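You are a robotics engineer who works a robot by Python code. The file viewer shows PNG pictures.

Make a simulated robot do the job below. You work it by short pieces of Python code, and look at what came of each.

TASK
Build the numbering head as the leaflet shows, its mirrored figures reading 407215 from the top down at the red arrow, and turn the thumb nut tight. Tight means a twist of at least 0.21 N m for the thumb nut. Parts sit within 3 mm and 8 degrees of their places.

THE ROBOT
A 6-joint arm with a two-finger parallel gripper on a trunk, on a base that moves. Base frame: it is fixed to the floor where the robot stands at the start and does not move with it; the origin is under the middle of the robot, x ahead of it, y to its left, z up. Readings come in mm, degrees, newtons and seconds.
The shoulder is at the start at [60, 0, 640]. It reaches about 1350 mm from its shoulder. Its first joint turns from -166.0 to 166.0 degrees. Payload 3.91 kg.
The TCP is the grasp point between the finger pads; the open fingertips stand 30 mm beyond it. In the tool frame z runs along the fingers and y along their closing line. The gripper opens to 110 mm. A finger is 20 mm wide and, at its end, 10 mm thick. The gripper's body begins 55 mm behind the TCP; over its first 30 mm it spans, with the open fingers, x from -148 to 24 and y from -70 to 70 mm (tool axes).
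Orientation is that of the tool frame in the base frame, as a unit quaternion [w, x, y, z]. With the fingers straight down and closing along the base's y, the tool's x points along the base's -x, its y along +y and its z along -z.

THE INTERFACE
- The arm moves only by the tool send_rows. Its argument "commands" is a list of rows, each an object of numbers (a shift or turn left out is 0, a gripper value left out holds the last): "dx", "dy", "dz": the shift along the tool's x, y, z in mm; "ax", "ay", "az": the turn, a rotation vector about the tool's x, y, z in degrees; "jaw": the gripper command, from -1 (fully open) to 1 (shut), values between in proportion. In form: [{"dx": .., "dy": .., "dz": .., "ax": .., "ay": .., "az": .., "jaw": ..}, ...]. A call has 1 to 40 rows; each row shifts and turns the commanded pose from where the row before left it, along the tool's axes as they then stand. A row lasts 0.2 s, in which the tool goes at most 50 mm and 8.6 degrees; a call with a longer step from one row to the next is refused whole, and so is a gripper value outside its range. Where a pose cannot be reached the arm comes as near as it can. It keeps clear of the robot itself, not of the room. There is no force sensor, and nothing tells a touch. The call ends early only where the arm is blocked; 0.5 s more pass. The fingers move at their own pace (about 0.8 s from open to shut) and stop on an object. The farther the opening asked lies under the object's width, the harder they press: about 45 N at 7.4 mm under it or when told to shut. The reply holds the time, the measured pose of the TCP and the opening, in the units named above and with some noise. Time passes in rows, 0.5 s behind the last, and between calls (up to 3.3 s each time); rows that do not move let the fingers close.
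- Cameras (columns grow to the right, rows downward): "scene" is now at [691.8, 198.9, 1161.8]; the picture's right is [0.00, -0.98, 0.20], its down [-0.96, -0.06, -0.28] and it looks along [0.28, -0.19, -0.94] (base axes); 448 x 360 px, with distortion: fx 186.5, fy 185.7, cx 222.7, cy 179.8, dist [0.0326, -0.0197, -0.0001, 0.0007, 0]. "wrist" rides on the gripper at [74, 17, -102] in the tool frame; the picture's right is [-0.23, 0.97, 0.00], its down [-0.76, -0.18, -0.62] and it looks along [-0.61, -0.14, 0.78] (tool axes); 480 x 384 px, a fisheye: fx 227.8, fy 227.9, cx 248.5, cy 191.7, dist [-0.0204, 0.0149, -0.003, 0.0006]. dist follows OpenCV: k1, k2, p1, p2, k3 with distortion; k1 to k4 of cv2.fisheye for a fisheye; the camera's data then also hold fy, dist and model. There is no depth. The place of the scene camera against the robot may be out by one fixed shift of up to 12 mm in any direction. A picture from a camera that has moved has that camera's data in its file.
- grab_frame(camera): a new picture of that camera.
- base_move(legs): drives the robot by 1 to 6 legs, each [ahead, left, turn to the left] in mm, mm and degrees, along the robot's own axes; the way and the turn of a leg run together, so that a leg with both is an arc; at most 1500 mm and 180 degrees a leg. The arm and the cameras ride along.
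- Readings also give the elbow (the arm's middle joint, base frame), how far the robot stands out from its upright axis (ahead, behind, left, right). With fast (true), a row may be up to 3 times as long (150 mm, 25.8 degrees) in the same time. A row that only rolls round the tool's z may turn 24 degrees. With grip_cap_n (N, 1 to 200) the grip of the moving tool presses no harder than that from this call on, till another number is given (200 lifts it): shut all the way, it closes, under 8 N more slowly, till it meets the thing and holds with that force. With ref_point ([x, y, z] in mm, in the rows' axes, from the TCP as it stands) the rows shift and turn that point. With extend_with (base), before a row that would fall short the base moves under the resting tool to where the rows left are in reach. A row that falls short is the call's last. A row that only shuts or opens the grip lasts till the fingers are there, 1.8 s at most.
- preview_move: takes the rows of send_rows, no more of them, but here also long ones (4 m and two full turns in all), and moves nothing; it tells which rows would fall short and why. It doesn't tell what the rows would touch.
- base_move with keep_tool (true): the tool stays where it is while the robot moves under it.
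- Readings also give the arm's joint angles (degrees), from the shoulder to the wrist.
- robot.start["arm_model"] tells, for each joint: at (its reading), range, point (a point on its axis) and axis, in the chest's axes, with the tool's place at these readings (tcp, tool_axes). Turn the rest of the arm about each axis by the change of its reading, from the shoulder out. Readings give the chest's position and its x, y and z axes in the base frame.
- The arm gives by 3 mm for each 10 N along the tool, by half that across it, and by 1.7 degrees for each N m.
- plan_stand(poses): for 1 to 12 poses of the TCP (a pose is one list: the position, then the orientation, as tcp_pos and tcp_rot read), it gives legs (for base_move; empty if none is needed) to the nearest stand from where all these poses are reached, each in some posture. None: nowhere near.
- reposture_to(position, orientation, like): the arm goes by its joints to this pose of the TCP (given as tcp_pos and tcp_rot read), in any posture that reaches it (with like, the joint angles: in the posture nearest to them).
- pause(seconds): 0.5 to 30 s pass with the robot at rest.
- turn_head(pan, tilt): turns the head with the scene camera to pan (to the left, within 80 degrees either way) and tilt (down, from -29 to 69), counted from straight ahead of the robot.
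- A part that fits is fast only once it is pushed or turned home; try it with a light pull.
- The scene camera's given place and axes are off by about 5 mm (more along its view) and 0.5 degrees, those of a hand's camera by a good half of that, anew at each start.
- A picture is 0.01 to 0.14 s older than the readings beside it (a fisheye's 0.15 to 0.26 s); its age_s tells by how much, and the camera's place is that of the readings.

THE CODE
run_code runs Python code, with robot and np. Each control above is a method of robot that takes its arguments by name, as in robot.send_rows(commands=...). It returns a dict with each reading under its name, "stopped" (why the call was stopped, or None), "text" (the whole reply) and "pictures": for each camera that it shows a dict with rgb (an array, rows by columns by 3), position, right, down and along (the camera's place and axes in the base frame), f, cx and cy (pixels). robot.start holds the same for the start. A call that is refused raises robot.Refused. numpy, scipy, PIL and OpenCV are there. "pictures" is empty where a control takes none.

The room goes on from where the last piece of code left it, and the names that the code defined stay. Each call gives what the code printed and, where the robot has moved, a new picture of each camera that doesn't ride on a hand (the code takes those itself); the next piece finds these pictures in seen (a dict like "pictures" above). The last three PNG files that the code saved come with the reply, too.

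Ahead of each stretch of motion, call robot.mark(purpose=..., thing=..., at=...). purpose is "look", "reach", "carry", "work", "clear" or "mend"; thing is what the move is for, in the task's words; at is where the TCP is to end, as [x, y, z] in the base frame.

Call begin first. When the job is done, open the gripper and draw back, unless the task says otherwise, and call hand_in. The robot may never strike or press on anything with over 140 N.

Request:
begin()

```text
The code runs in /workdir/runs/start0.
time_s: 0.0
tcp_pos: [552.8, 217.0, 1123.8]
tcp_rot: [-0.001, 0.001, 1.0, 0.001]
width: 110.1
joint angles: [-23.8, -5.0, 0.0, 89.7, 0.0, 95.2, 23.8]
elbow: [53.8, -5.2, 1234.3]
robot x, y, heading: [1.8, 2.6, -0.0]
stands out: [702.0, 305.0, 305.0, 305.0]
chest position: [61.7, 0.8, 639.8]
chest axes: [[1.0, 0.0, -0.0024], [0.0, 1.0, -0.0007], [0.0024, 0.0007, 1.0]]
head pan, tilt: [-11.2, -16.6]
at 0 s; pictures: scene
```

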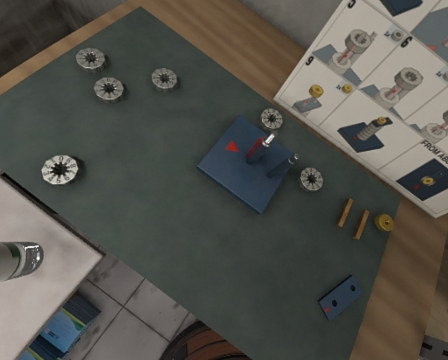

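```python
import numpy as np, cv2, json
from PIL import Image
s=robot.start
for k,v in s.items():
    if k!='pictures': print(k, v)
for k,v in s['pictures'].items():
    print(k,{a:b for a,b in v.items() if a!='rgb'})
r=robot.grab_frame(camera='wrist')
print(r['text'])
w=r['pictures']['wrist']
print({a:b for a,b in w.items() if a!='rgb'})
def save(rgb,name,scale=3,crop=None):
    im=rgb
    if crop: im=im[crop[1]:crop[3],crop[0]:crop[2]]
    im=cv2.resize(im,None,fx=scale,fy=scale,interpolation=cv2.INTER_CUBIC)
    Image.fromarray(im).save(name)
save(w['rgb'],'w0.png',2.5)
save(s['pictures']['scene']['rgb'],'s0.png',3)
```

```text
stopped None
text time_s: 0.0
tcp_pos: [552.8, 217.0, 1123.8]
tcp_rot: [-0.001, 0.001, 1.0, 0.001]
width: 110.1
joint angles: [-23.8, -5.0, 0.0, 89.7, 0.0, 95.2, 23.8]
elbow: [53.8, -5.2, 1234.3]
robot x, y, heading: [1.8, 2.6, -0.0]
stands out: [702.0, 305.0, 305.0, 305.0]
chest position: [61.7, 0.8, 639.8]
chest axes: [[1.0, 0.0, -0.0024], [0.0, 1.0, -0.0007], [0.0024, 0.0007, 1.0]]
head pan, tilt: [-11.2, -16.6]
time_s 0.0
tcp_pos [552.8, 217.0, 1123.8]
tcp_rot [-0.001, 0.001, 1.0, 0.001]
width 110.1
joint angles [-23.8, -5.0, 0.0, 89.7, 0.0, 95.2, 23.8]
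elbow [53.8, -5.2, 1234.3]
robot x, y, heading [1.8, 2.6, -0.0]
stands out [702.0, 305.0, 305.0, 305.0]
chest position [61.7, 0.8, 639.8]
chest axes [[1.0, 0.0, -0.0024], [0.0, 1.0, -0.0007], [0.0024, 0.0007, 1.0]]
head pan, tilt [-11.2, -16.6]
arm_model {'at': [-23.85, -4.96, 0.0, 89.66, -0.04, 95.23, 23.85], 'range': [[-164.0, 164.0], [-84.0, 118.0], [0.0, 0.0], [2.0, 147.0], [-164.0, 164.0], [-115.0, 115.0], [-172.0, 172.0]], 'point': [[-1.2, -0.3, -149.3], [-1.6, -0.4, 0.7], [-16.1, -6.8, 177.8], [-7.8, -2.9, 595.2], [147.7, 65.8, 657.9], [486.4, 215.6, 693.2], [486.7, 215.6, 623.2]], 'axis': [[0.0024, 0.0007, -1.0], [-0.4043, 0.9146, -0.0004], [0.0, 0.0, 0.0], [-0.4043, 0.9146, -0.0004], [0.9105, 0.4025, 0.0949], [-0.4043, 0.9146, -0.001], [0.0039, 0.0006, -1.0]], 'slides': [False, False, False, False, False, False, False], 'tcp': [487.2, 215.7, 488.2], 'tool_axes': [[-1.0, 0.0, -0.0039], [0.0, 1.0, 0.0006], [0.0039, 0.0006, -1.0]]}
scene {'position': array([ 691.8,  198.9, 1161.8]), 'right': array([ 2.000e-04, -9.807e-01,  1.957e-01]), 'down': array([-0.9588, -0.0557, -0.2784]), 'along': array([ 0.284 , -0.1876, -0.9403]), 'f': 186.5, 'cx': 222.7, 'cy': 179.8, 'fy': 185.7, 'dist': array([ 0.0326, -0.0197, -0.0001,  0.0007,  0.    ]), 'model': 'radial', 'age_s': 0.034}
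wrist {'position': array([ 478.7,  233.2, 1226.6]), 'right': array([ 2.252e-01,  9.743e-01, -6.000e-04]), 'down': array([ 0.7626, -0.1759,  0.6225]), 'along': array([ 0.6064, -0.1407, -0.7826]), 'f': 227.8, 'cx': 248.5, 'cy': 191.7, 'fy': 227.9, 'dist': array([-0.0204,  0.0149, -0.003 ,  0.0006]), 'model': 'fisheye', 'age_s': 0.259}
taken
{'position': array([ 478.7,  233.2, 1226.6]), 'right': array([ 2.252e-01,  9.743e-01, -6.000e-04]), 'down': array([ 0.7626, -0.1759,  0.6225]), 'along': array([ 0.6064, -0.1407, -0.7826]), 'f': 227.8, 'cx': 248.5, 'cy': 191.7, 'fy': 227.9, 'dist': array([-0.0204,  0.0149, -0.003 ,  0.0006]), 'model': 'fisheye', 'age_s': 0.259}
at 0 s; pictures: w0.png, s0.png
```

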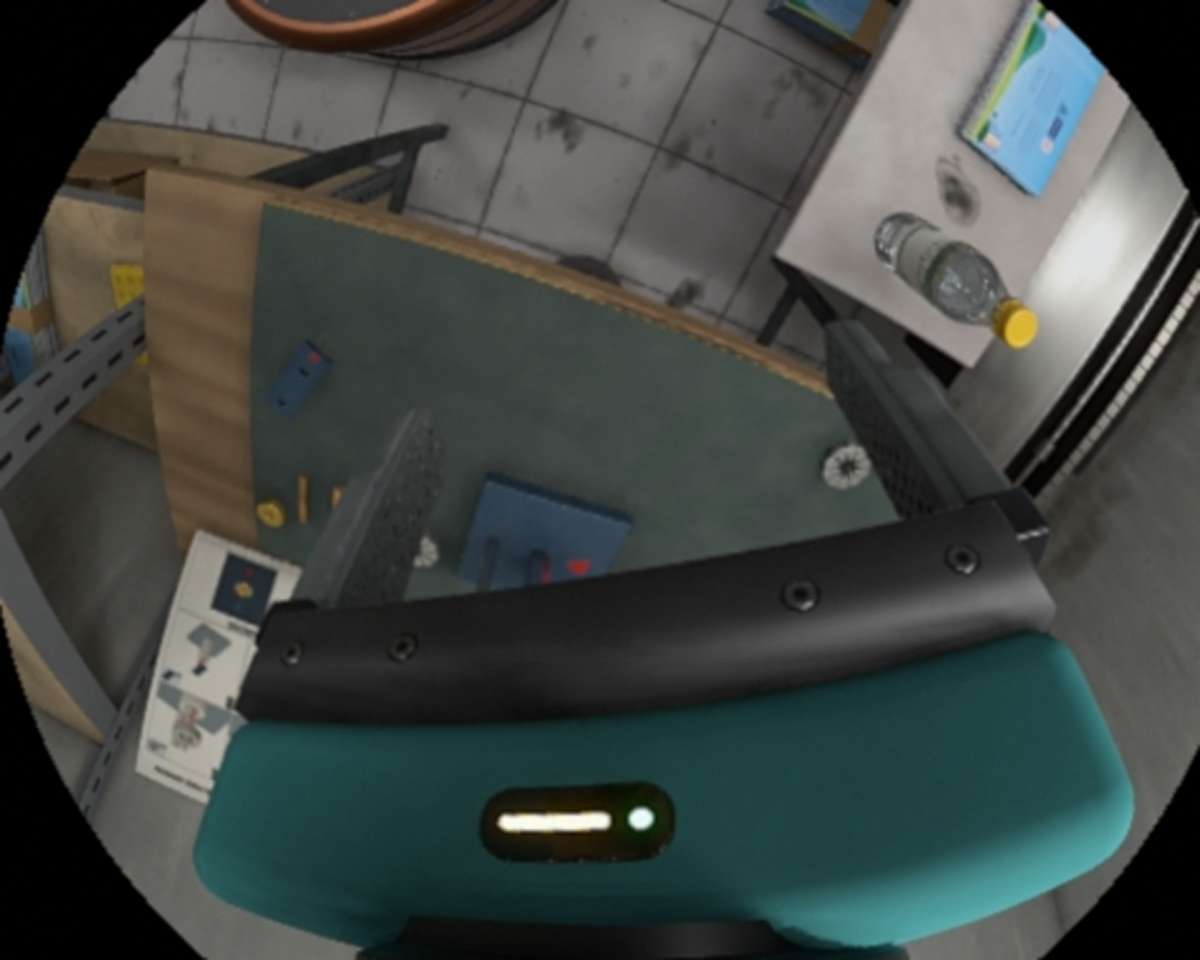

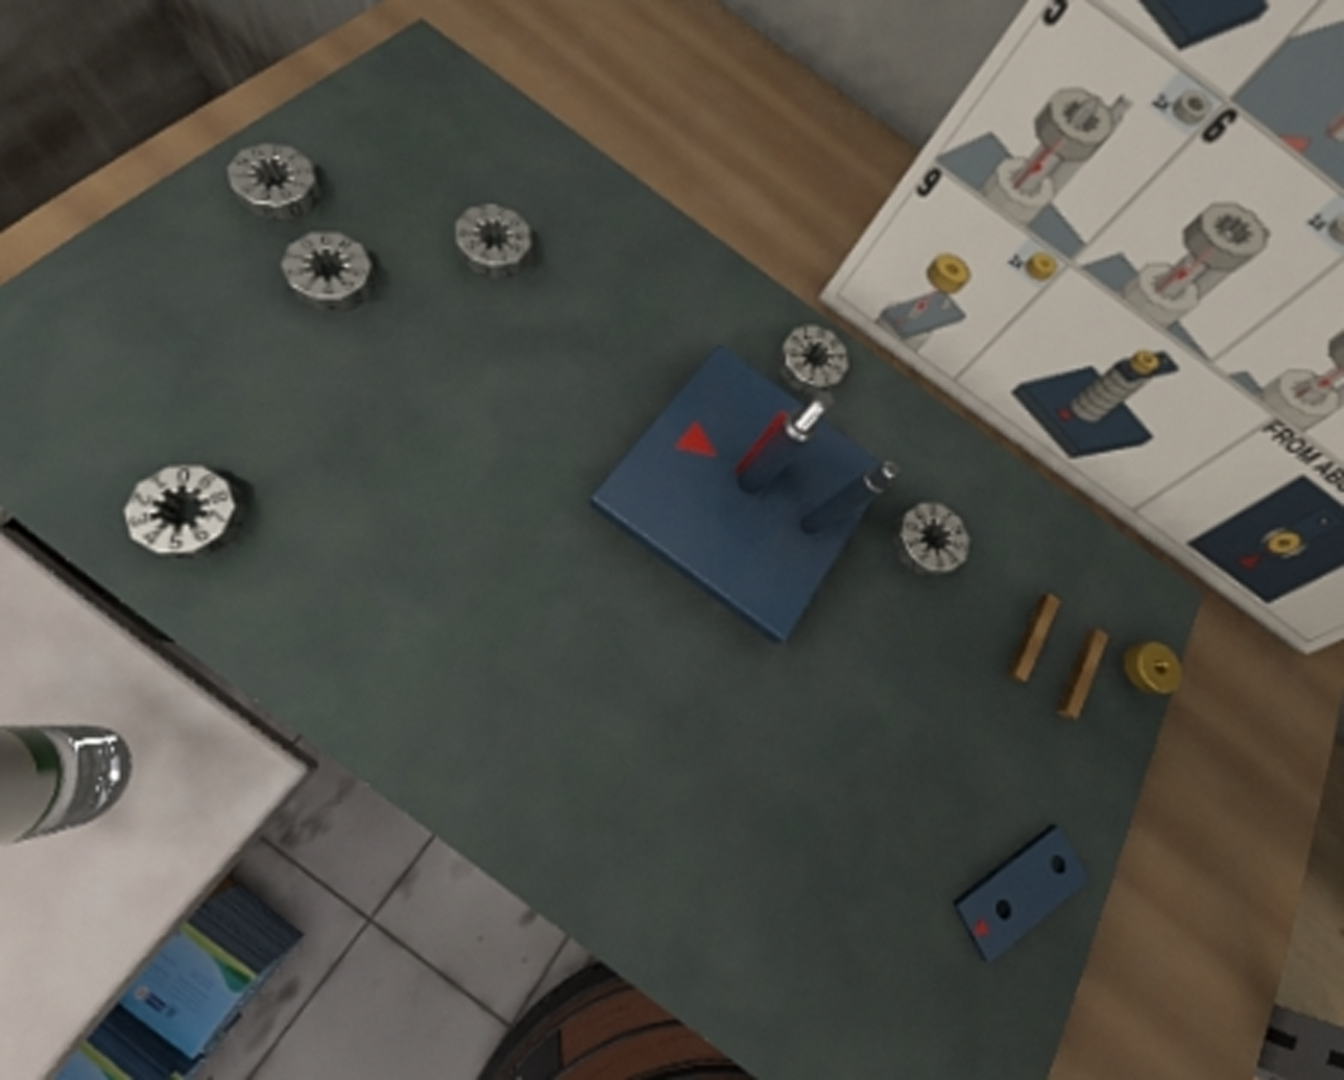

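```python
from scipy.spatial.transform import Rotation as Rot
from scipy.optimize import least_squares
np.set_printoptions(precision=2,suppress=True,linewidth=160)
def camR(c): return np.array([c['right'],c['down'],c['along']],float).T
def Kof(c): return np.array([[c['f'],0,c['cx']],[0,c.get('fy',c['f']),c['cy']],[0,0,1.]])
def proj(c,P):
    P=np.atleast_2d(np.array(P,float)); Q=(P-c['position'])@camR(c)
    d=c['dist']
    if c['model']=='fisheye':
        r=np.hypot(Q[:,0],Q[:,1]); th=np.arctan2(r,Q[:,2])
        td=th*(1+d[0]*th**2+d[1]*th**4+d[2]*th**6+d[3]*th**8)
        s=td/np.maximum(r,1e-9); x=Q[:,0]*s; y=Q[:,1]*s
    else:
        a=Q[:,0]/Q[:,2]; b=Q[:,1]/Q[:,2]; r2=a*a+b*b
        k=1+d[0]*r2+d[1]*r2**2+d[4]*r2**3
        x=a*k+2*d[2]*a*b+d[3]*(r2+2*a*a); y=b*k+d[2]*(r2+2*b*b)+2*d[3]*a*b
    return np.c_[c['f']*x+c['cx'],c['fy']*y+c['cy']]
def ray(c,uv):
    uv=np.atleast_2d(np.array(uv,float)); x=(uv[:,0]-c['cx'])/c['f']; y=(uv[:,1]-c['cy'])/c['fy']; d=c['dist']
    if c['model']=='fisheye':
        td=np.hypot(x,y); th=td.copy()
        for _ in range(20): th=td/(1+d[0]*th**2+d[1]*th**4+d[2]*th**6+d[3]*th**8)
        s=np.sin(th)/np.maximum(td,1e-9); Q=np.c_[x*s,y*s,np.cos(th)]
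    else:
        a=x.copy(); b=y.copy()
        for _ in range(30):
            r2=a*a+b*b; k=1+d[0]*r2+d[1]*r2**2+d[4]*r2**3
            a=(x-(2*d[2]*a*b+d[3]*(r2+2*a*a)))/k; b=(y-(d[2]*(r2+2*b*b)+2*d[3]*a*b))/k
        Q=np.c_[a,b,np.ones_like(a)]; Q/=np.linalg.norm(Q,axis=1)[:,None]
    return Q@camR(c).T
def onz(c,uv,z):
    D=ray(c,uv); t=(z-c['position'][2])/D[:,2]; return c['position']+D*t[:,None]
def tri(obs):
    A=np.zeros((3,3)); b=np.zeros(3)
    for c,uv in obs:
        d=ray(c,uv)[0]; M=np.eye(3)-np.outer(d,d); A+=M; b+=M@c['position']
    P=np.linalg.solve(A,b)
    return P,[np.round(proj(c,P)[0]-uv,1) for c,uv in obs]
def grab(cam,n=6):
    ps=[robot.grab_frame(camera=cam)['pictures'][cam] for _ in range(n)]
    c=dict(ps[-1]); c['rgb']=np.clip(np.mean([p['rgb'].astype(float) for p in ps],0)+.5,0,255).astype(np.uint8)
    c['avg']=np.mean([p['rgb'].astype(np.float32) for p in ps],0)
    for k in ['position','right','down','along']: c[k]=np.mean([p[k] for p in ps],0)
    c['ps']=[p['position'] for p in ps]
    return c
S0=grab('scene',8); W0=grab('wrist',4)
print(np.array(S0['ps'])); print(np.array(W0['ps']))
def u3(p,s=3): return (np.array(p,float)+.5)/s-.5
for nm,a,b in [('arrow',(697,442),(578,567)),('c1',(592,497),(633,520)),('c2',(783,640),(492,476)),('nut',(1158,668),(269,514)),('wheel',(180,508),(847,466)),('matc',(1003,909),(301,376))]:
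    print(nm,tri([(S0,u3(a)),(W0,u3(b,2.5))]))
save(S0['rgb'],'s0.png',3)
```

```text
[[ 691.8  198.9 1161.8]
 [ 691.8  198.9 1161.8]
 [ 691.8  198.9 1161.8]
 [ 691.8  198.9 1161.8]
 [ 691.8  198.9 1161.8]
 [ 691.8  198.9 1161.8]
 [ 691.8  198.9 1161.8]
 [ 691.8  198.9 1161.8]]
[[ 478.7  233.2 1226.6]
 [ 478.7  233.2 1226.6]
 [ 478.7  233.2 1226.6]
 [ 478.7  233.2 1226.6]]
arrow (array([836.16, 118.14, 879.42]), [array([4.6, 0.8]), array([ 3.6, -0.5])])
c1 (array([799.49, 176.48, 872.37]), [array([4.7, 1.5]), array([3.7, 0.2])])
c2 (array([726.36,  72.32, 870.15]), [array([2.8, 0.1]), array([ 2.1, -0.7])])
nut (array([ 716.26, -173.53,  869.42]), [array([ 2.9, -0.4]), array([ 1.1, -1.2])])
wheel (array([771.45, 354.65, 890.88]), [array([6.6, 3.5]), array([3.3, 2. ])])
matc (array([593.17, -38.15, 876.15]), [array([6. , 0.9]), array([ 3.4, -2. ])])
at 0 s; pictures: s0.png
```

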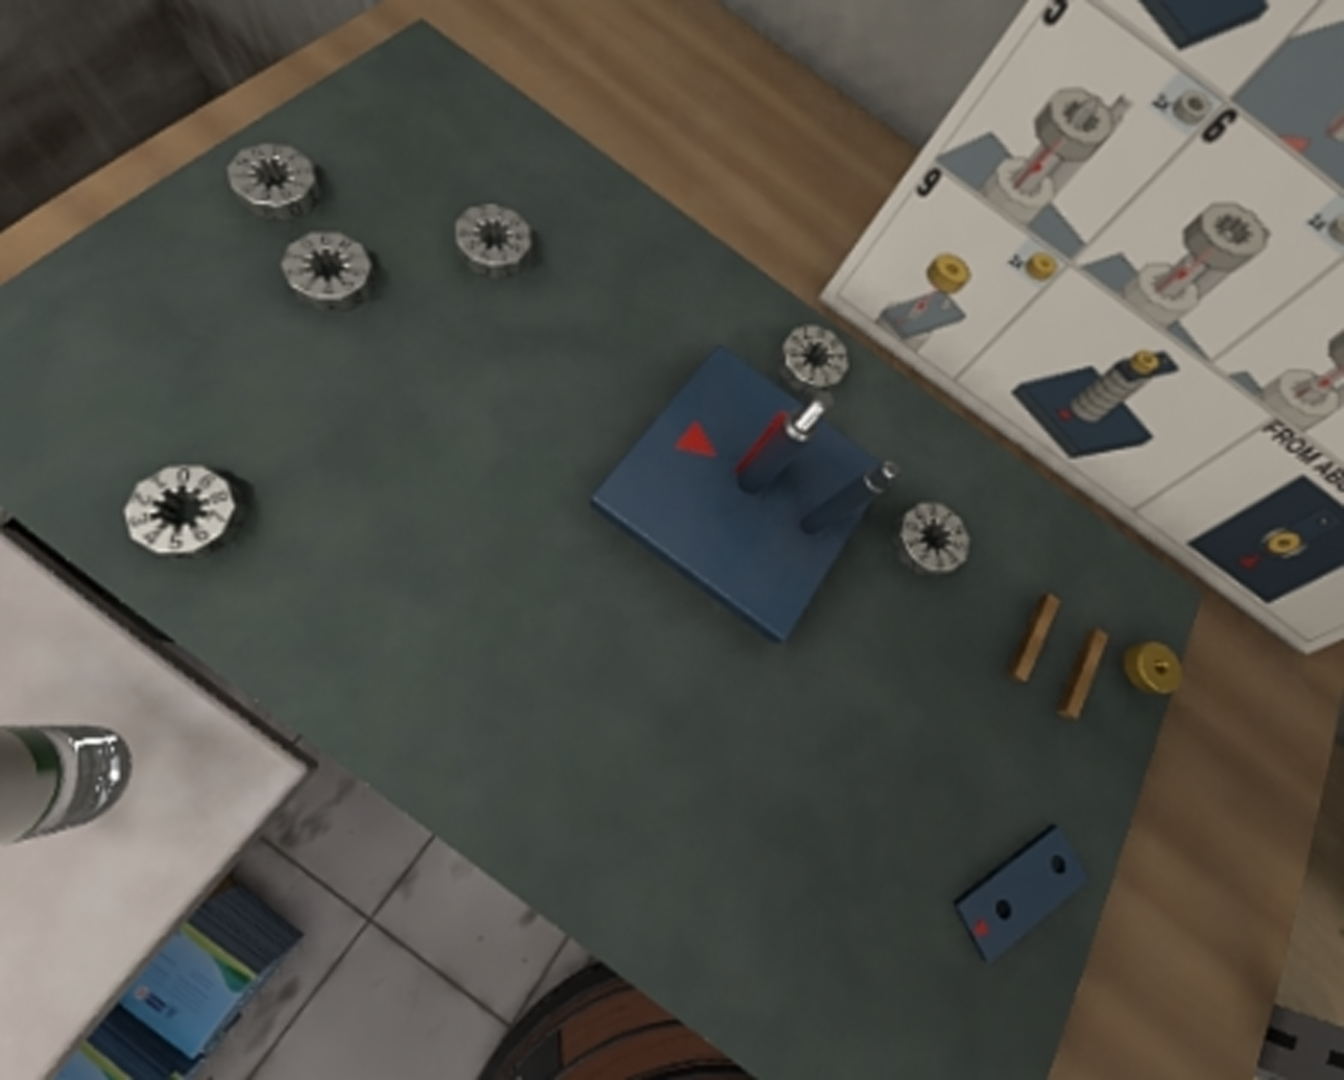

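```python
robot.mark(purpose='look',thing='leaflet',at=[552.8,217,1123.8])
r=robot.turn_head(pan=-55,tilt=-29)
print(r['text'])
S1=grab('scene',10)
print({a:b for a,b in S1.items() if a not in('rgb','avg','ps')})
save(S1['rgb'],'s1.png',3)
```

```text
time_s: 1.5
tcp_pos: [553.0, 216.8, 1123.6]
tcp_rot: [-0.001, 0.001, 1.0, 0.0]
width: 110.1
joint angles: [-23.8, -4.9, 0.0, 89.7, -0.1, 95.3, 23.8]
elbow: [53.8, -5.2, 1234.3]
robot x, y, heading: [1.8, 2.6, -0.0]
stands out: [716.0, 305.0, 305.0, 305.0]
chest position: [61.7, 0.8, 639.8]
chest axes: [[1.0, 0.0, -0.0024], [0.0, 1.0, -0.0007], [0.0024, 0.0007, 1.0]]
head pan, tilt: [-54.9, -28.6]
{'position': array([ 710.5,  151. , 1207.4]), 'right': array([ 0.  , -0.57,  0.82]), 'down': array([-0.88, -0.39, -0.27]), 'along': array([ 0.48, -0.72, -0.5 ]), 'f': 186.5, 'cx': 222.7, 'cy': 179.8, 'fy': 185.7, 'dist': array([ 0.03, -0.02, -0.  ,  0.  ,  0.  ]), 'model': 'radial', 'age_s': 0.052}
at 2 s; pictures: scene, s1.png
```

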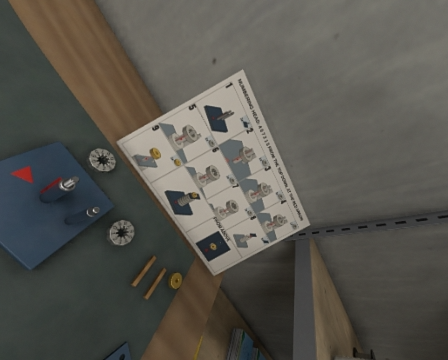

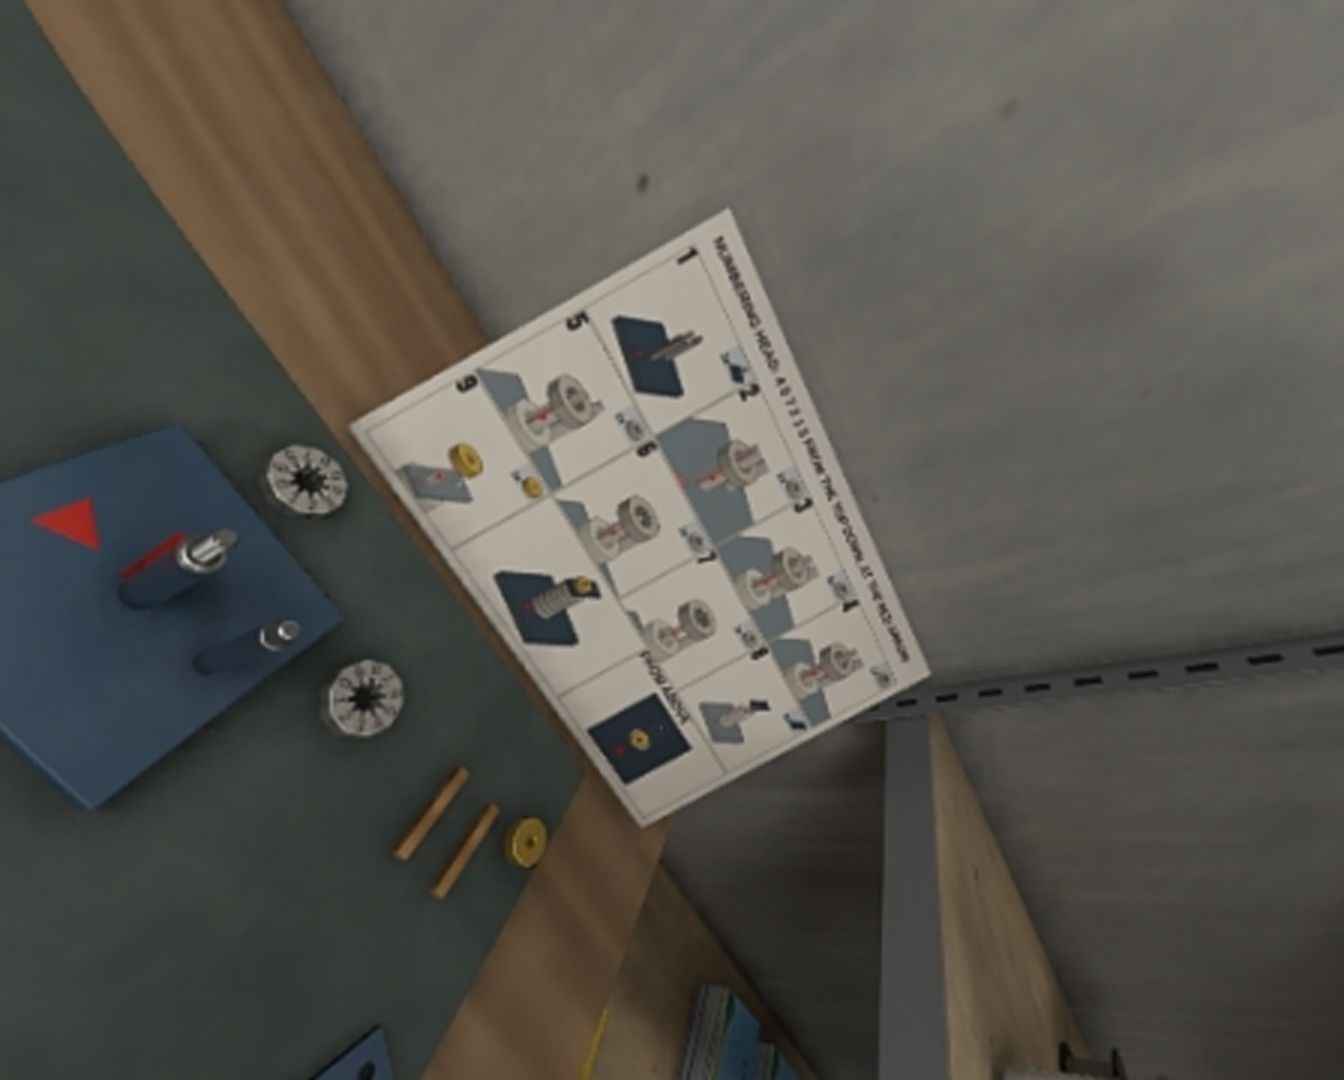

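```python
def rect_quad(c,uvs,W,H,src=None):
    D=ray(c,uvs)@camR(c); n=D[:,:2]/D[:,2:]
    Hm=cv2.getPerspectiveTransform(np.float32([[0,0],[W,0],[W,H],[0,H]]),np.float32(n))
    g=np.stack(np.meshgrid(np.arange(W),np.arange(H)),-1).reshape(-1,2)
    q=np.c_[g,np.ones(len(g))]@Hm.T; q=q/q[:,2:]
    uv=proj(c,c['position']+q@camR(c).T).reshape(H,W,2).astype(np.float32)
    return np.clip(cv2.remap(c['avg'] if src is None else src,uv[...,0],uv[...,1],cv2.INTER_LANCZOS4),0,255)
def sharp(im,sig,a):
    im=im.astype(np.float32); return np.clip(im+a*(im-cv2.GaussianBlur(im,(0,0),sig)),0,255)
S1=grab('scene',24)
L=rect_quad(S1,u3([(729,208),(931,673),(643,827),(349,425)]),1600,1130,sharp(S1['avg'],1,1.2))
Image.fromarray(np.clip(L*1.4,0,255).astype(np.uint8)).save('leaf.png')
def ortho(c,cen,half,z,res=0.25,src=None):
    # picture: up = +x, right = -y
    n=int(2*half/res); i=(np.arange(n)-n/2+.5)*res
    X,Y=np.meshgrid(i,i); P=np.c_[cen[0]-Y.ravel(),cen[1]-X.ravel(),np.full(n*n,z)]
    uv=proj(c,P).reshape(n,n,2).astype(np.float32)
    return np.clip(cv2.remap(c['avg'] if src is None else src,uv[...,0],uv[...,1],cv2.INTER_LANCZOS4),0,255).astype(np.uint8)
Image.fromarray(ortho(S0,(780,100),380,865,0.6)).save('o.png')
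```

```text
at 2 s; pictures: leaf.png, o.png
```

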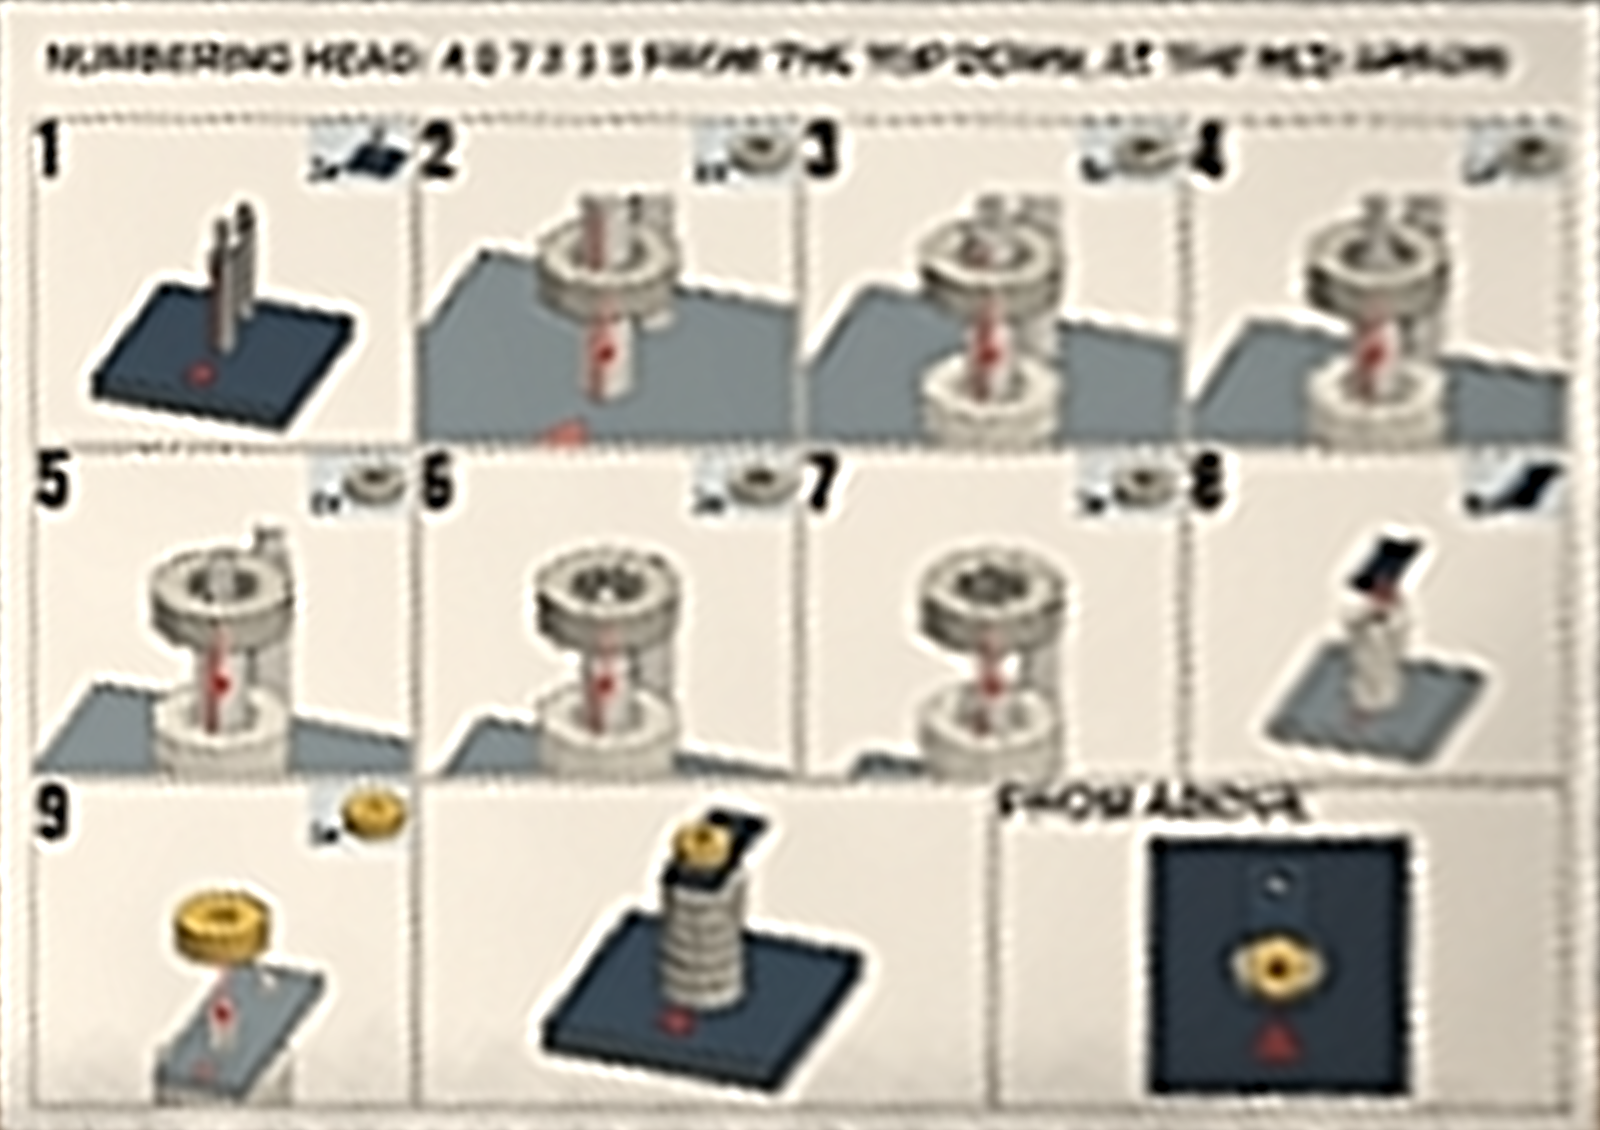

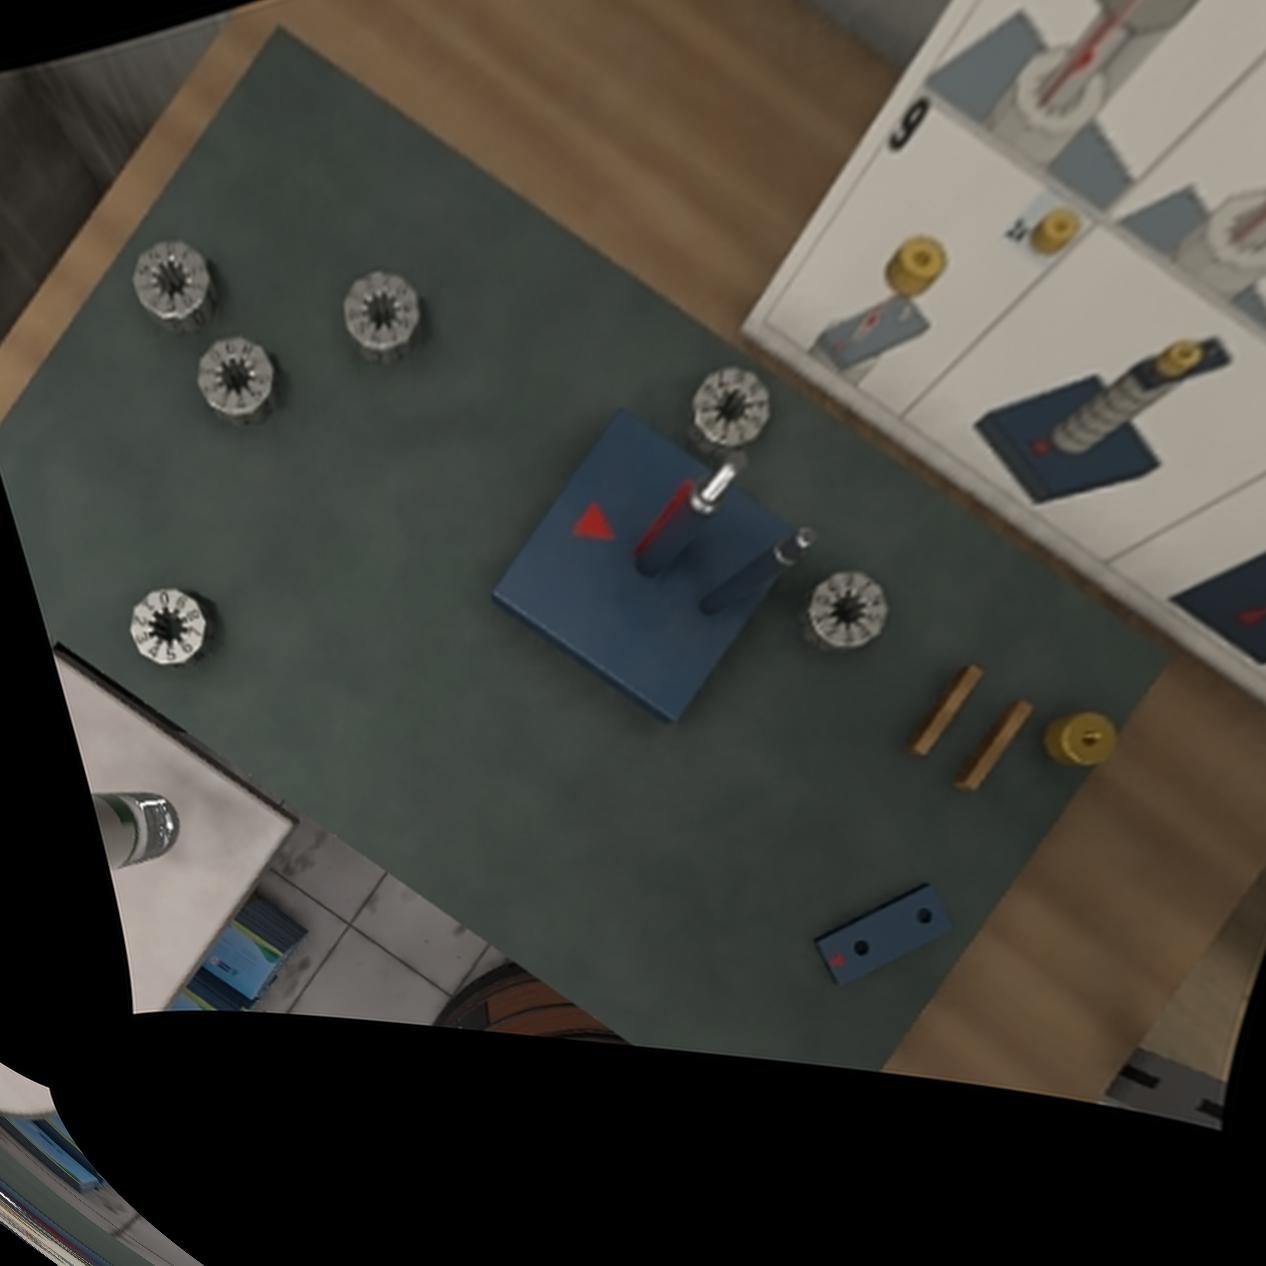

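```python
def o2w(u,v): return np.array([780-(v-633)*.6,100-(u-633)*.6,865])
wh0={'A':(169,627),'B':(236,376),'C':(172,280),'D':(382,309),'E':(731,407),'F':(848,609)}
tiles=[]
WP={}
for k,(u,v) in wh0.items():
    uv=proj(S0,o2w(u,v)); P=onz(S0,uv,872)[0]; WP[k]=P; print(k,P,uv)
    t=ortho(S0,P,32,872,0.16,sharp(S0['avg'],1,1)*1.3); cv2.putText(t,k,(5,25),0,1,(255,255,0),2); tiles.append(t)
Image.fromarray(np.vstack([np.hstack(tiles[:3]),np.hstack(tiles[3:])])).save('a.png')
save(np.clip(sharp(S0['avg'],1,.6)*1.5,0,255).astype(np.uint8),'b.png',8,(190,100,335,220))
save(np.clip(sharp(S1['avg'],1,.6)*1.5,0,255).astype(np.uint8),'c.png',7,(0,130,195,305))
# head pivot
for c in (S0,S1): print(c['position'],c['along'],c['down'],c['right'])
A=np.vstack([np.c_[np.eye(3),c['along'],c['down']] for c in (S0,S1)]); b=np.r_[S0['position'],S1['position']]
x,res,_,_=np.linalg.lstsq(A,b,rcond=None); print(x,res)
```

```text
A [781.44 374.18 872.  ] [[ 60.02 169.13]]
B [928.48 334.91 872.  ] [[108.64  87.8 ]]
C [984.7 372.4 872. ] [[90.28 57.69]]
D [967.73 249.37 872.  ] [[164.2   77.28]]
E [910.34  44.9  872.  ] [[271.4  118.01]]
F [792.01 -23.65 872.  ] [[311.25 178.17]]
[ 691.8  198.9 1161.8] [ 0.28 -0.19 -0.94] [-0.96 -0.06 -0.28] [ 0.   -0.98  0.2 ]
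[ 710.5  151.  1207.4] [ 0.48 -0.72 -0.5 ] [-0.88 -0.39 -0.27] [ 0.   -0.57  0.82]
[ 639.69  217.33 1254.05  105.04  -23.35] [0.02]
at 2 s; pictures: a.png, b.png, c.png
```

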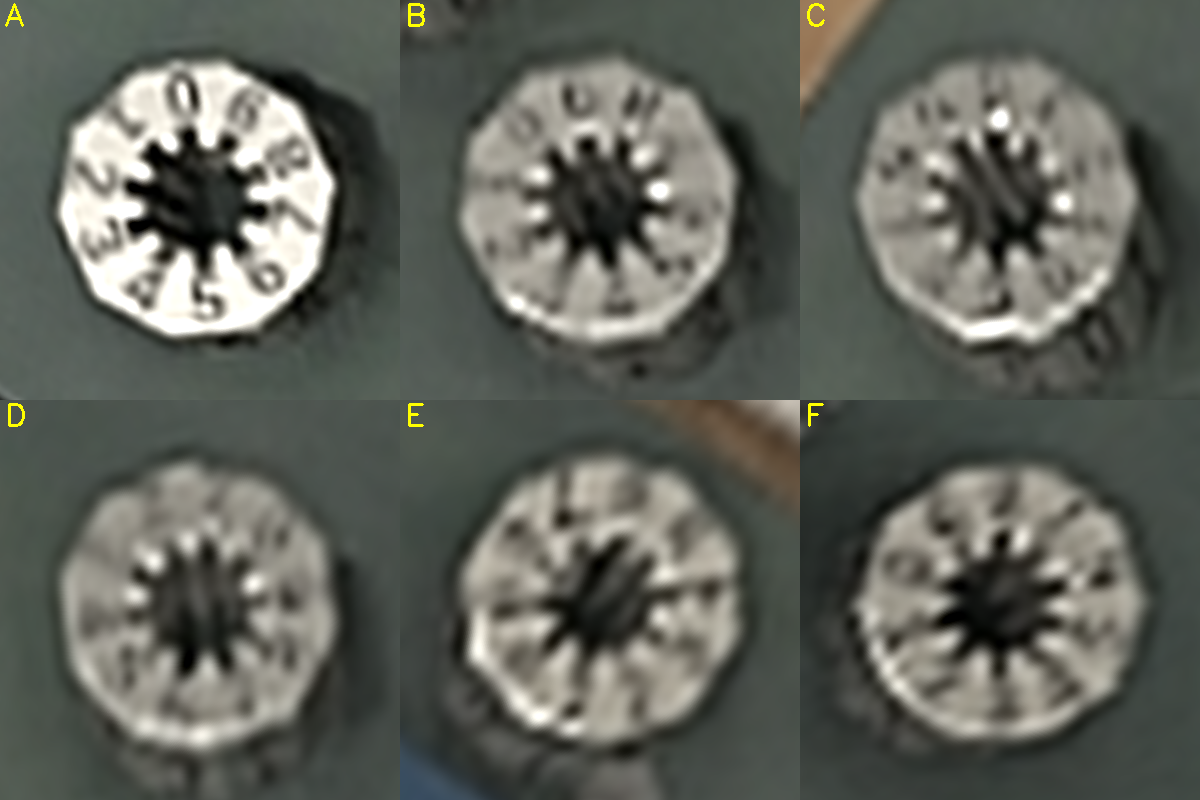

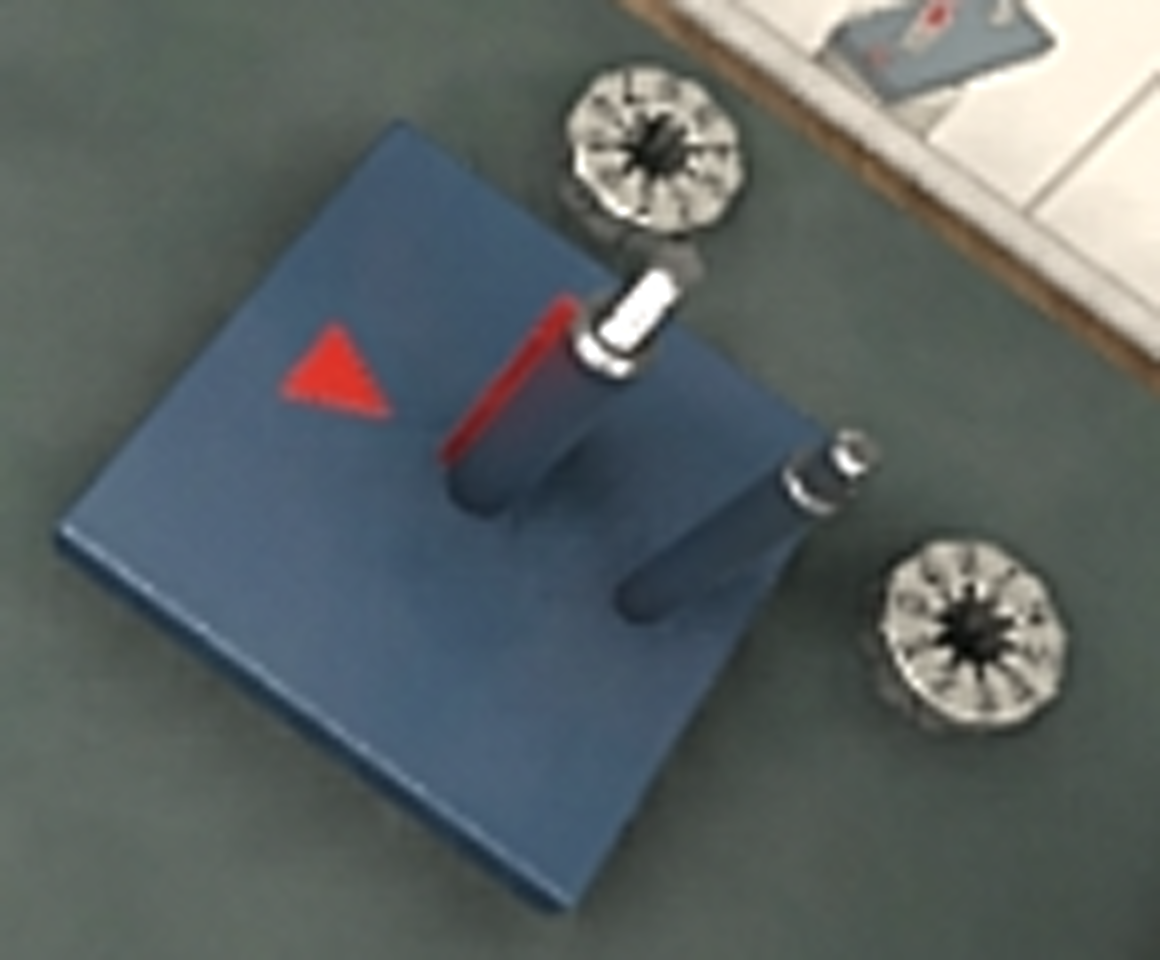

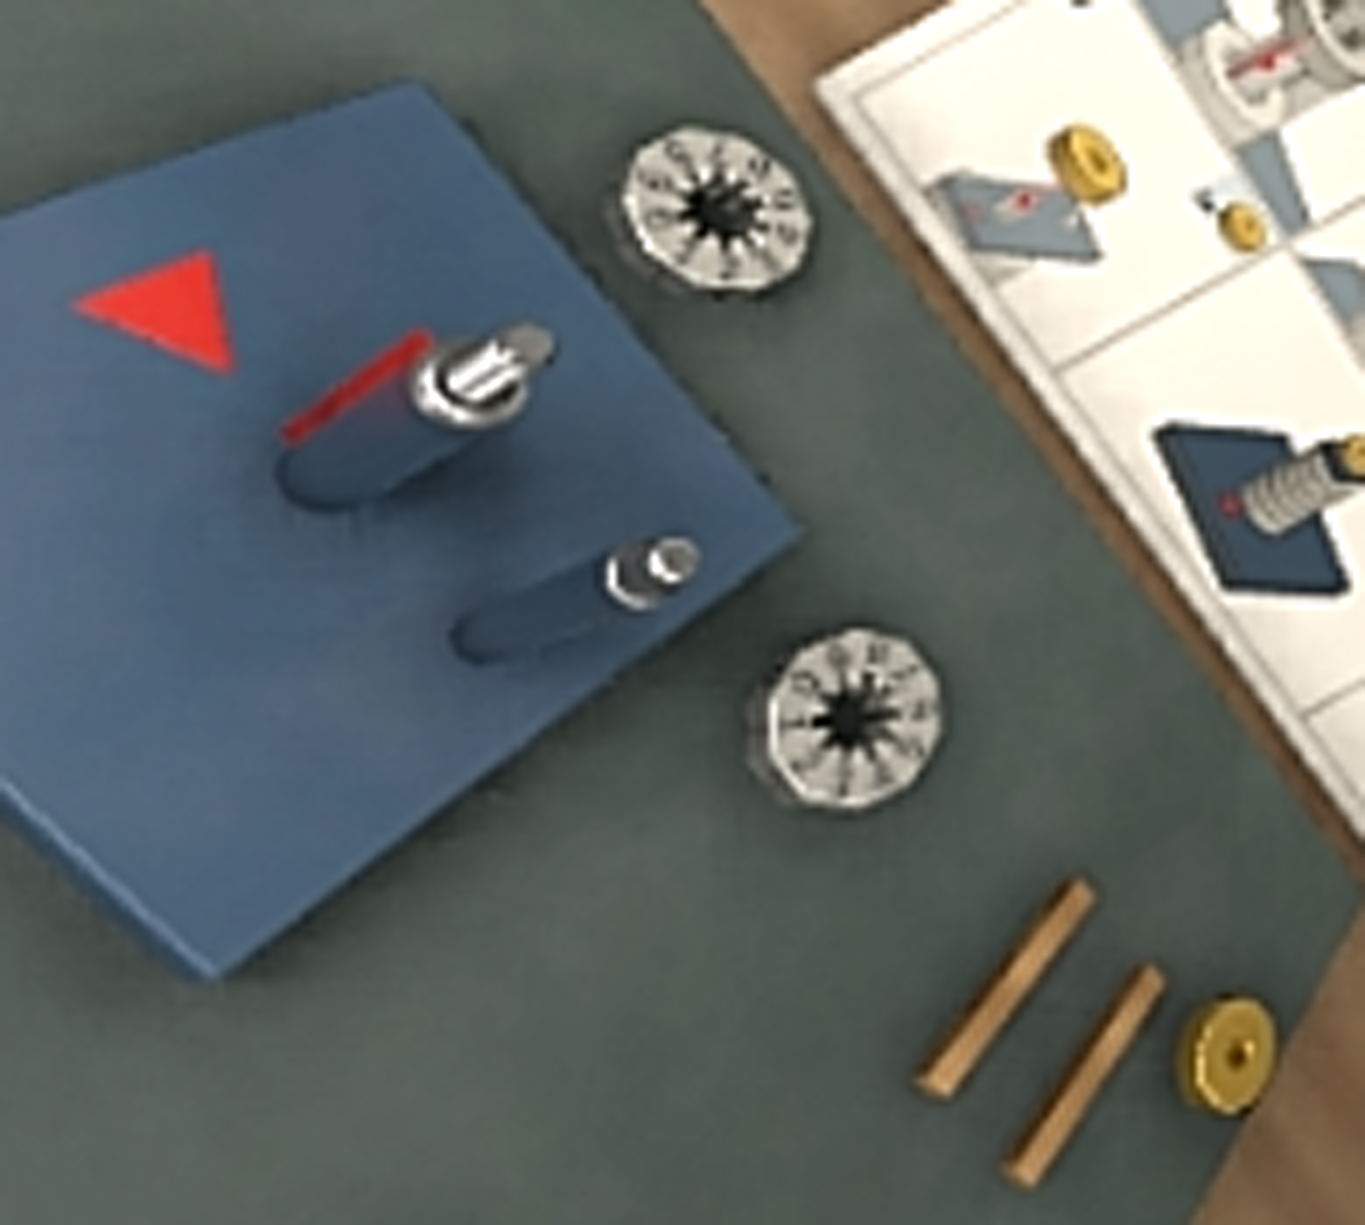

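```python
def cp(p,s,o): return (np.array(p,float)+.5)/s-.5+np.array(o)
pts={'cFL':((403,120),(417,80)),'cNR':((572,905),(213,975)),'tip':((395,414),(234,377)),'a1':((336,319),(210,249)),'a2':((277,393),(72,304)),
'stud':((678,262),(530,343)),'sh':((612,345),(470,385)),'p2':((853,452),(673,560)),'p2s':((815,482),(640,577)),'E':((655,150),(718,210)),'F':((975,633),(855,718)),'keytop':((567,300),(423,335)),'keybot':((447,462),(288,437))}
for k,(a,b) in pts.items(): print(k,tri([(S0,cp(a,8,(190,100))),(S1,cp(b,7,(0,130)))]))
for k,a,b in [('leafBL',(821,298),(349,425)),('leafBR',(1306,652),(643,827)),('nut',(1160,668),(529,842)),('five',(1055,10),(577,321)),('six',(1220,125),(646,449)),('matcorner',(1200,597),(588,772))]:
    print(k,tri([(S0,u3(a)),(S1,u3(b))]))
print(tri([(S1,u3((643,827))),(W0,u3((198,532),2.5))]),tri([(S1,u3((931,673))),(W0,u3((137,768),2.5))]))
W0=grab('wrist',12); save(np.clip(sharp(W0['avg'],1,.6)*1.3,0,255).astype(np.uint8),'w0.png',4,(40,110,380,330))
```

```text
cFL (array([888.82, 114.68, 896.76]), [array([0.7, 1.1]), array([-0.6, -1.5])])
cNR (array([724.22,  82.31, 885.3 ]), [array([0.3, 0.6]), array([-0.1, -0.9])])
tip (array([819.94, 117.63, 895.56]), [array([0.8, 1.3]), array([-0.7, -1.9])])
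a1 (array([842.77, 128.51, 891.05]), [array([0.8, 1.2]), array([-0.7, -1.8])])
a2 (array([826.89, 140.19, 886.7 ]), [array([0.8, 1.1]), array([-0.8, -1.8])])
stud (array([808.66,  98.44, 978.68]), [array([0.8, 1.3]), array([-0.5, -1.7])])
sh (array([809.65,  96.95, 951.22]), [array([0.5, 0.9]), array([-0.3, -1.2])])
p2 (array([785.44,  65.9 , 967.76]), [array([0.6, 1.1]), array([-0.3, -1.4])])
p2s (array([784.62,  66.09, 957.15]), [array([0.7, 1.1]), array([-0.3, -1.4])])
E (array([892.35,  54.8 , 892.51]), [array([0.6, 1. ]), array([-0.3, -1.2])])
F (array([783.32,  -9.58, 891.27]), [array([0.4, 0.6]), array([-0.1, -0.7])])
keytop (array([813.43, 106.65, 956.8 ]), [array([0.8, 1.3]), array([-0.6, -1.8])])
keybot (array([812.96, 105.99, 891.16]), [array([0.5, 0.9]), array([-0.4, -1.3])])
leafBL (array([952.11,  37.69, 873.86]), [array([0.4, 0.7]), array([-0.2, -0.9])])
leafBR (array([ 725.69, -284.52,  874.26]), [array([0.3, 0.5]), array([-0. , -0.4])])
nut (array([ 713.07, -136.56,  894.85]), [array([0.1, 0.2]), array([-0. , -0.2])])
five (array([1011.09,  -19.33, 1014.37]), [array([0.6, 1.3]), array([-0.2, -1.1])])
six (array([ 945.1 ,  -84.84, 1022.54]), [array([0.5, 1.1]), array([-0.1, -0.8])])
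matcorner (array([ 763.64, -222.57,  863.29]), [array([-0.2, -0.2]), array([0.1, 0.2])])
(array([ 724.53, -307.49,  862.65]), [array([1.7, 0.4]), array([ 1.3, -0.8])]) (array([ 853.65, -417.92, 1107.57]), [array([-0.,  0.]), array([-0.,  0.])])
at 2 s; pictures: w0.png
```

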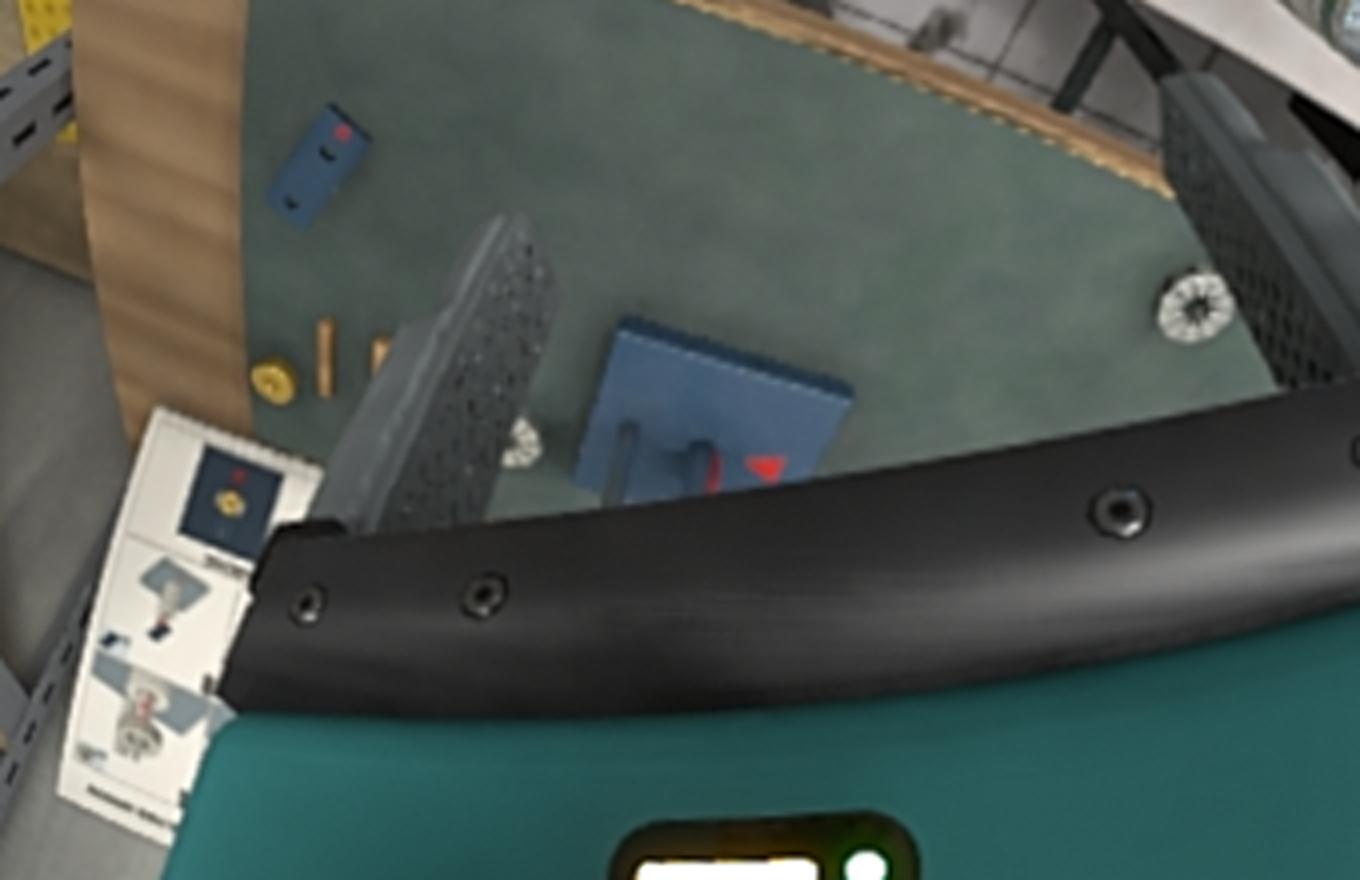

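```python
def polar(c,P,rs,n=360,src=None):
    a=np.radians(np.arange(n)*360/n); A,Rr=np.meshgrid(a,rs)
    Q=np.c_[P[0]+(Rr*np.cos(A)).ravel(),P[1]+(Rr*np.sin(A)).ravel(),np.full(A.size,P[2])]
    uv=proj(c,Q).reshape(len(rs),n,2).astype(np.float32)
    g=(c['avg'] if src is None else src).mean(2).astype(np.float32)
    return cv2.remap(g,uv[...,0],uv[...,1],cv2.INTER_CUBIC)
from scipy.ndimage import gaussian_filter
rs=np.arange(13,20.1,.5)
def feat(p):
    p=gaussian_filter(p,(1.2,2.5),mode=('nearest','wrap')); p=p/gaussian_filter(p,(0,30),mode='wrap')-1
    return p/np.linalg.norm(p)
T=feat(polar(S0,WP['A']+[-0.0,0.5,0],rs))
def match(c,P,T,sc=1.):
    best=np.full(360,-1.); 
    for dx in np.arange(-1.5,1.6,.5):
        for dy in np.arange(-1.5,1.6,.5):
            f=feat(polar(c,P+[dx,dy,0],rs*sc))
            cc=np.fft.irfft((np.fft.rfft(f,axis=1)*np.conj(np.fft.rfft(T,axis=1))).sum(0),360)
            best=np.maximum(best,cc)
    pk=[i for i in range(360) if best[i]>=best[i-1] and best[i]>=best[(i+1)%360]]
    pk.sort(key=lambda i:-best[i]); return [((i+8)%360,round(best[i],2)) for i in pk[:4]]
for k in 'BCDEF': print(k,match(S0,WP[k],T))
for k,p in (('E',(718,210)),('F',(855,718))): print(k,match(S1,onz(S1,cp(p,7,(0,130)),872)[0],T))
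```

```text
B [(48, np.float64(0.93)), (264, np.float64(0.81)), (228, np.float64(0.81)), (12, np.float64(0.79))]
C [(218, np.float64(0.86)), (74, np.float64(0.81)), (38, np.float64(0.79)), (3, np.float64(0.77))]
D [(315, np.float64(0.88)), (170, np.float64(0.81)), (99, np.float64(0.8)), (26, np.float64(0.77))]
E [(130, np.float64(0.9)), (274, np.float64(0.82)), (346, np.float64(0.81)), (310, np.float64(0.8))]
F [(72, np.float64(0.92)), (288, np.float64(0.86)), (252, np.float64(0.85)), (0, np.float64(0.83))]
E [(130, np.float64(0.93)), (346, np.float64(0.87)), (310, np.float64(0.86)), (274, np.float64(0.85))]
F [(72, np.float64(0.93)), (288, np.float64(0.84)), (216, np.float64(0.84)), (252, np.float64(0.84))]
at 2 s; pictures: none, as the robot has not moved
```

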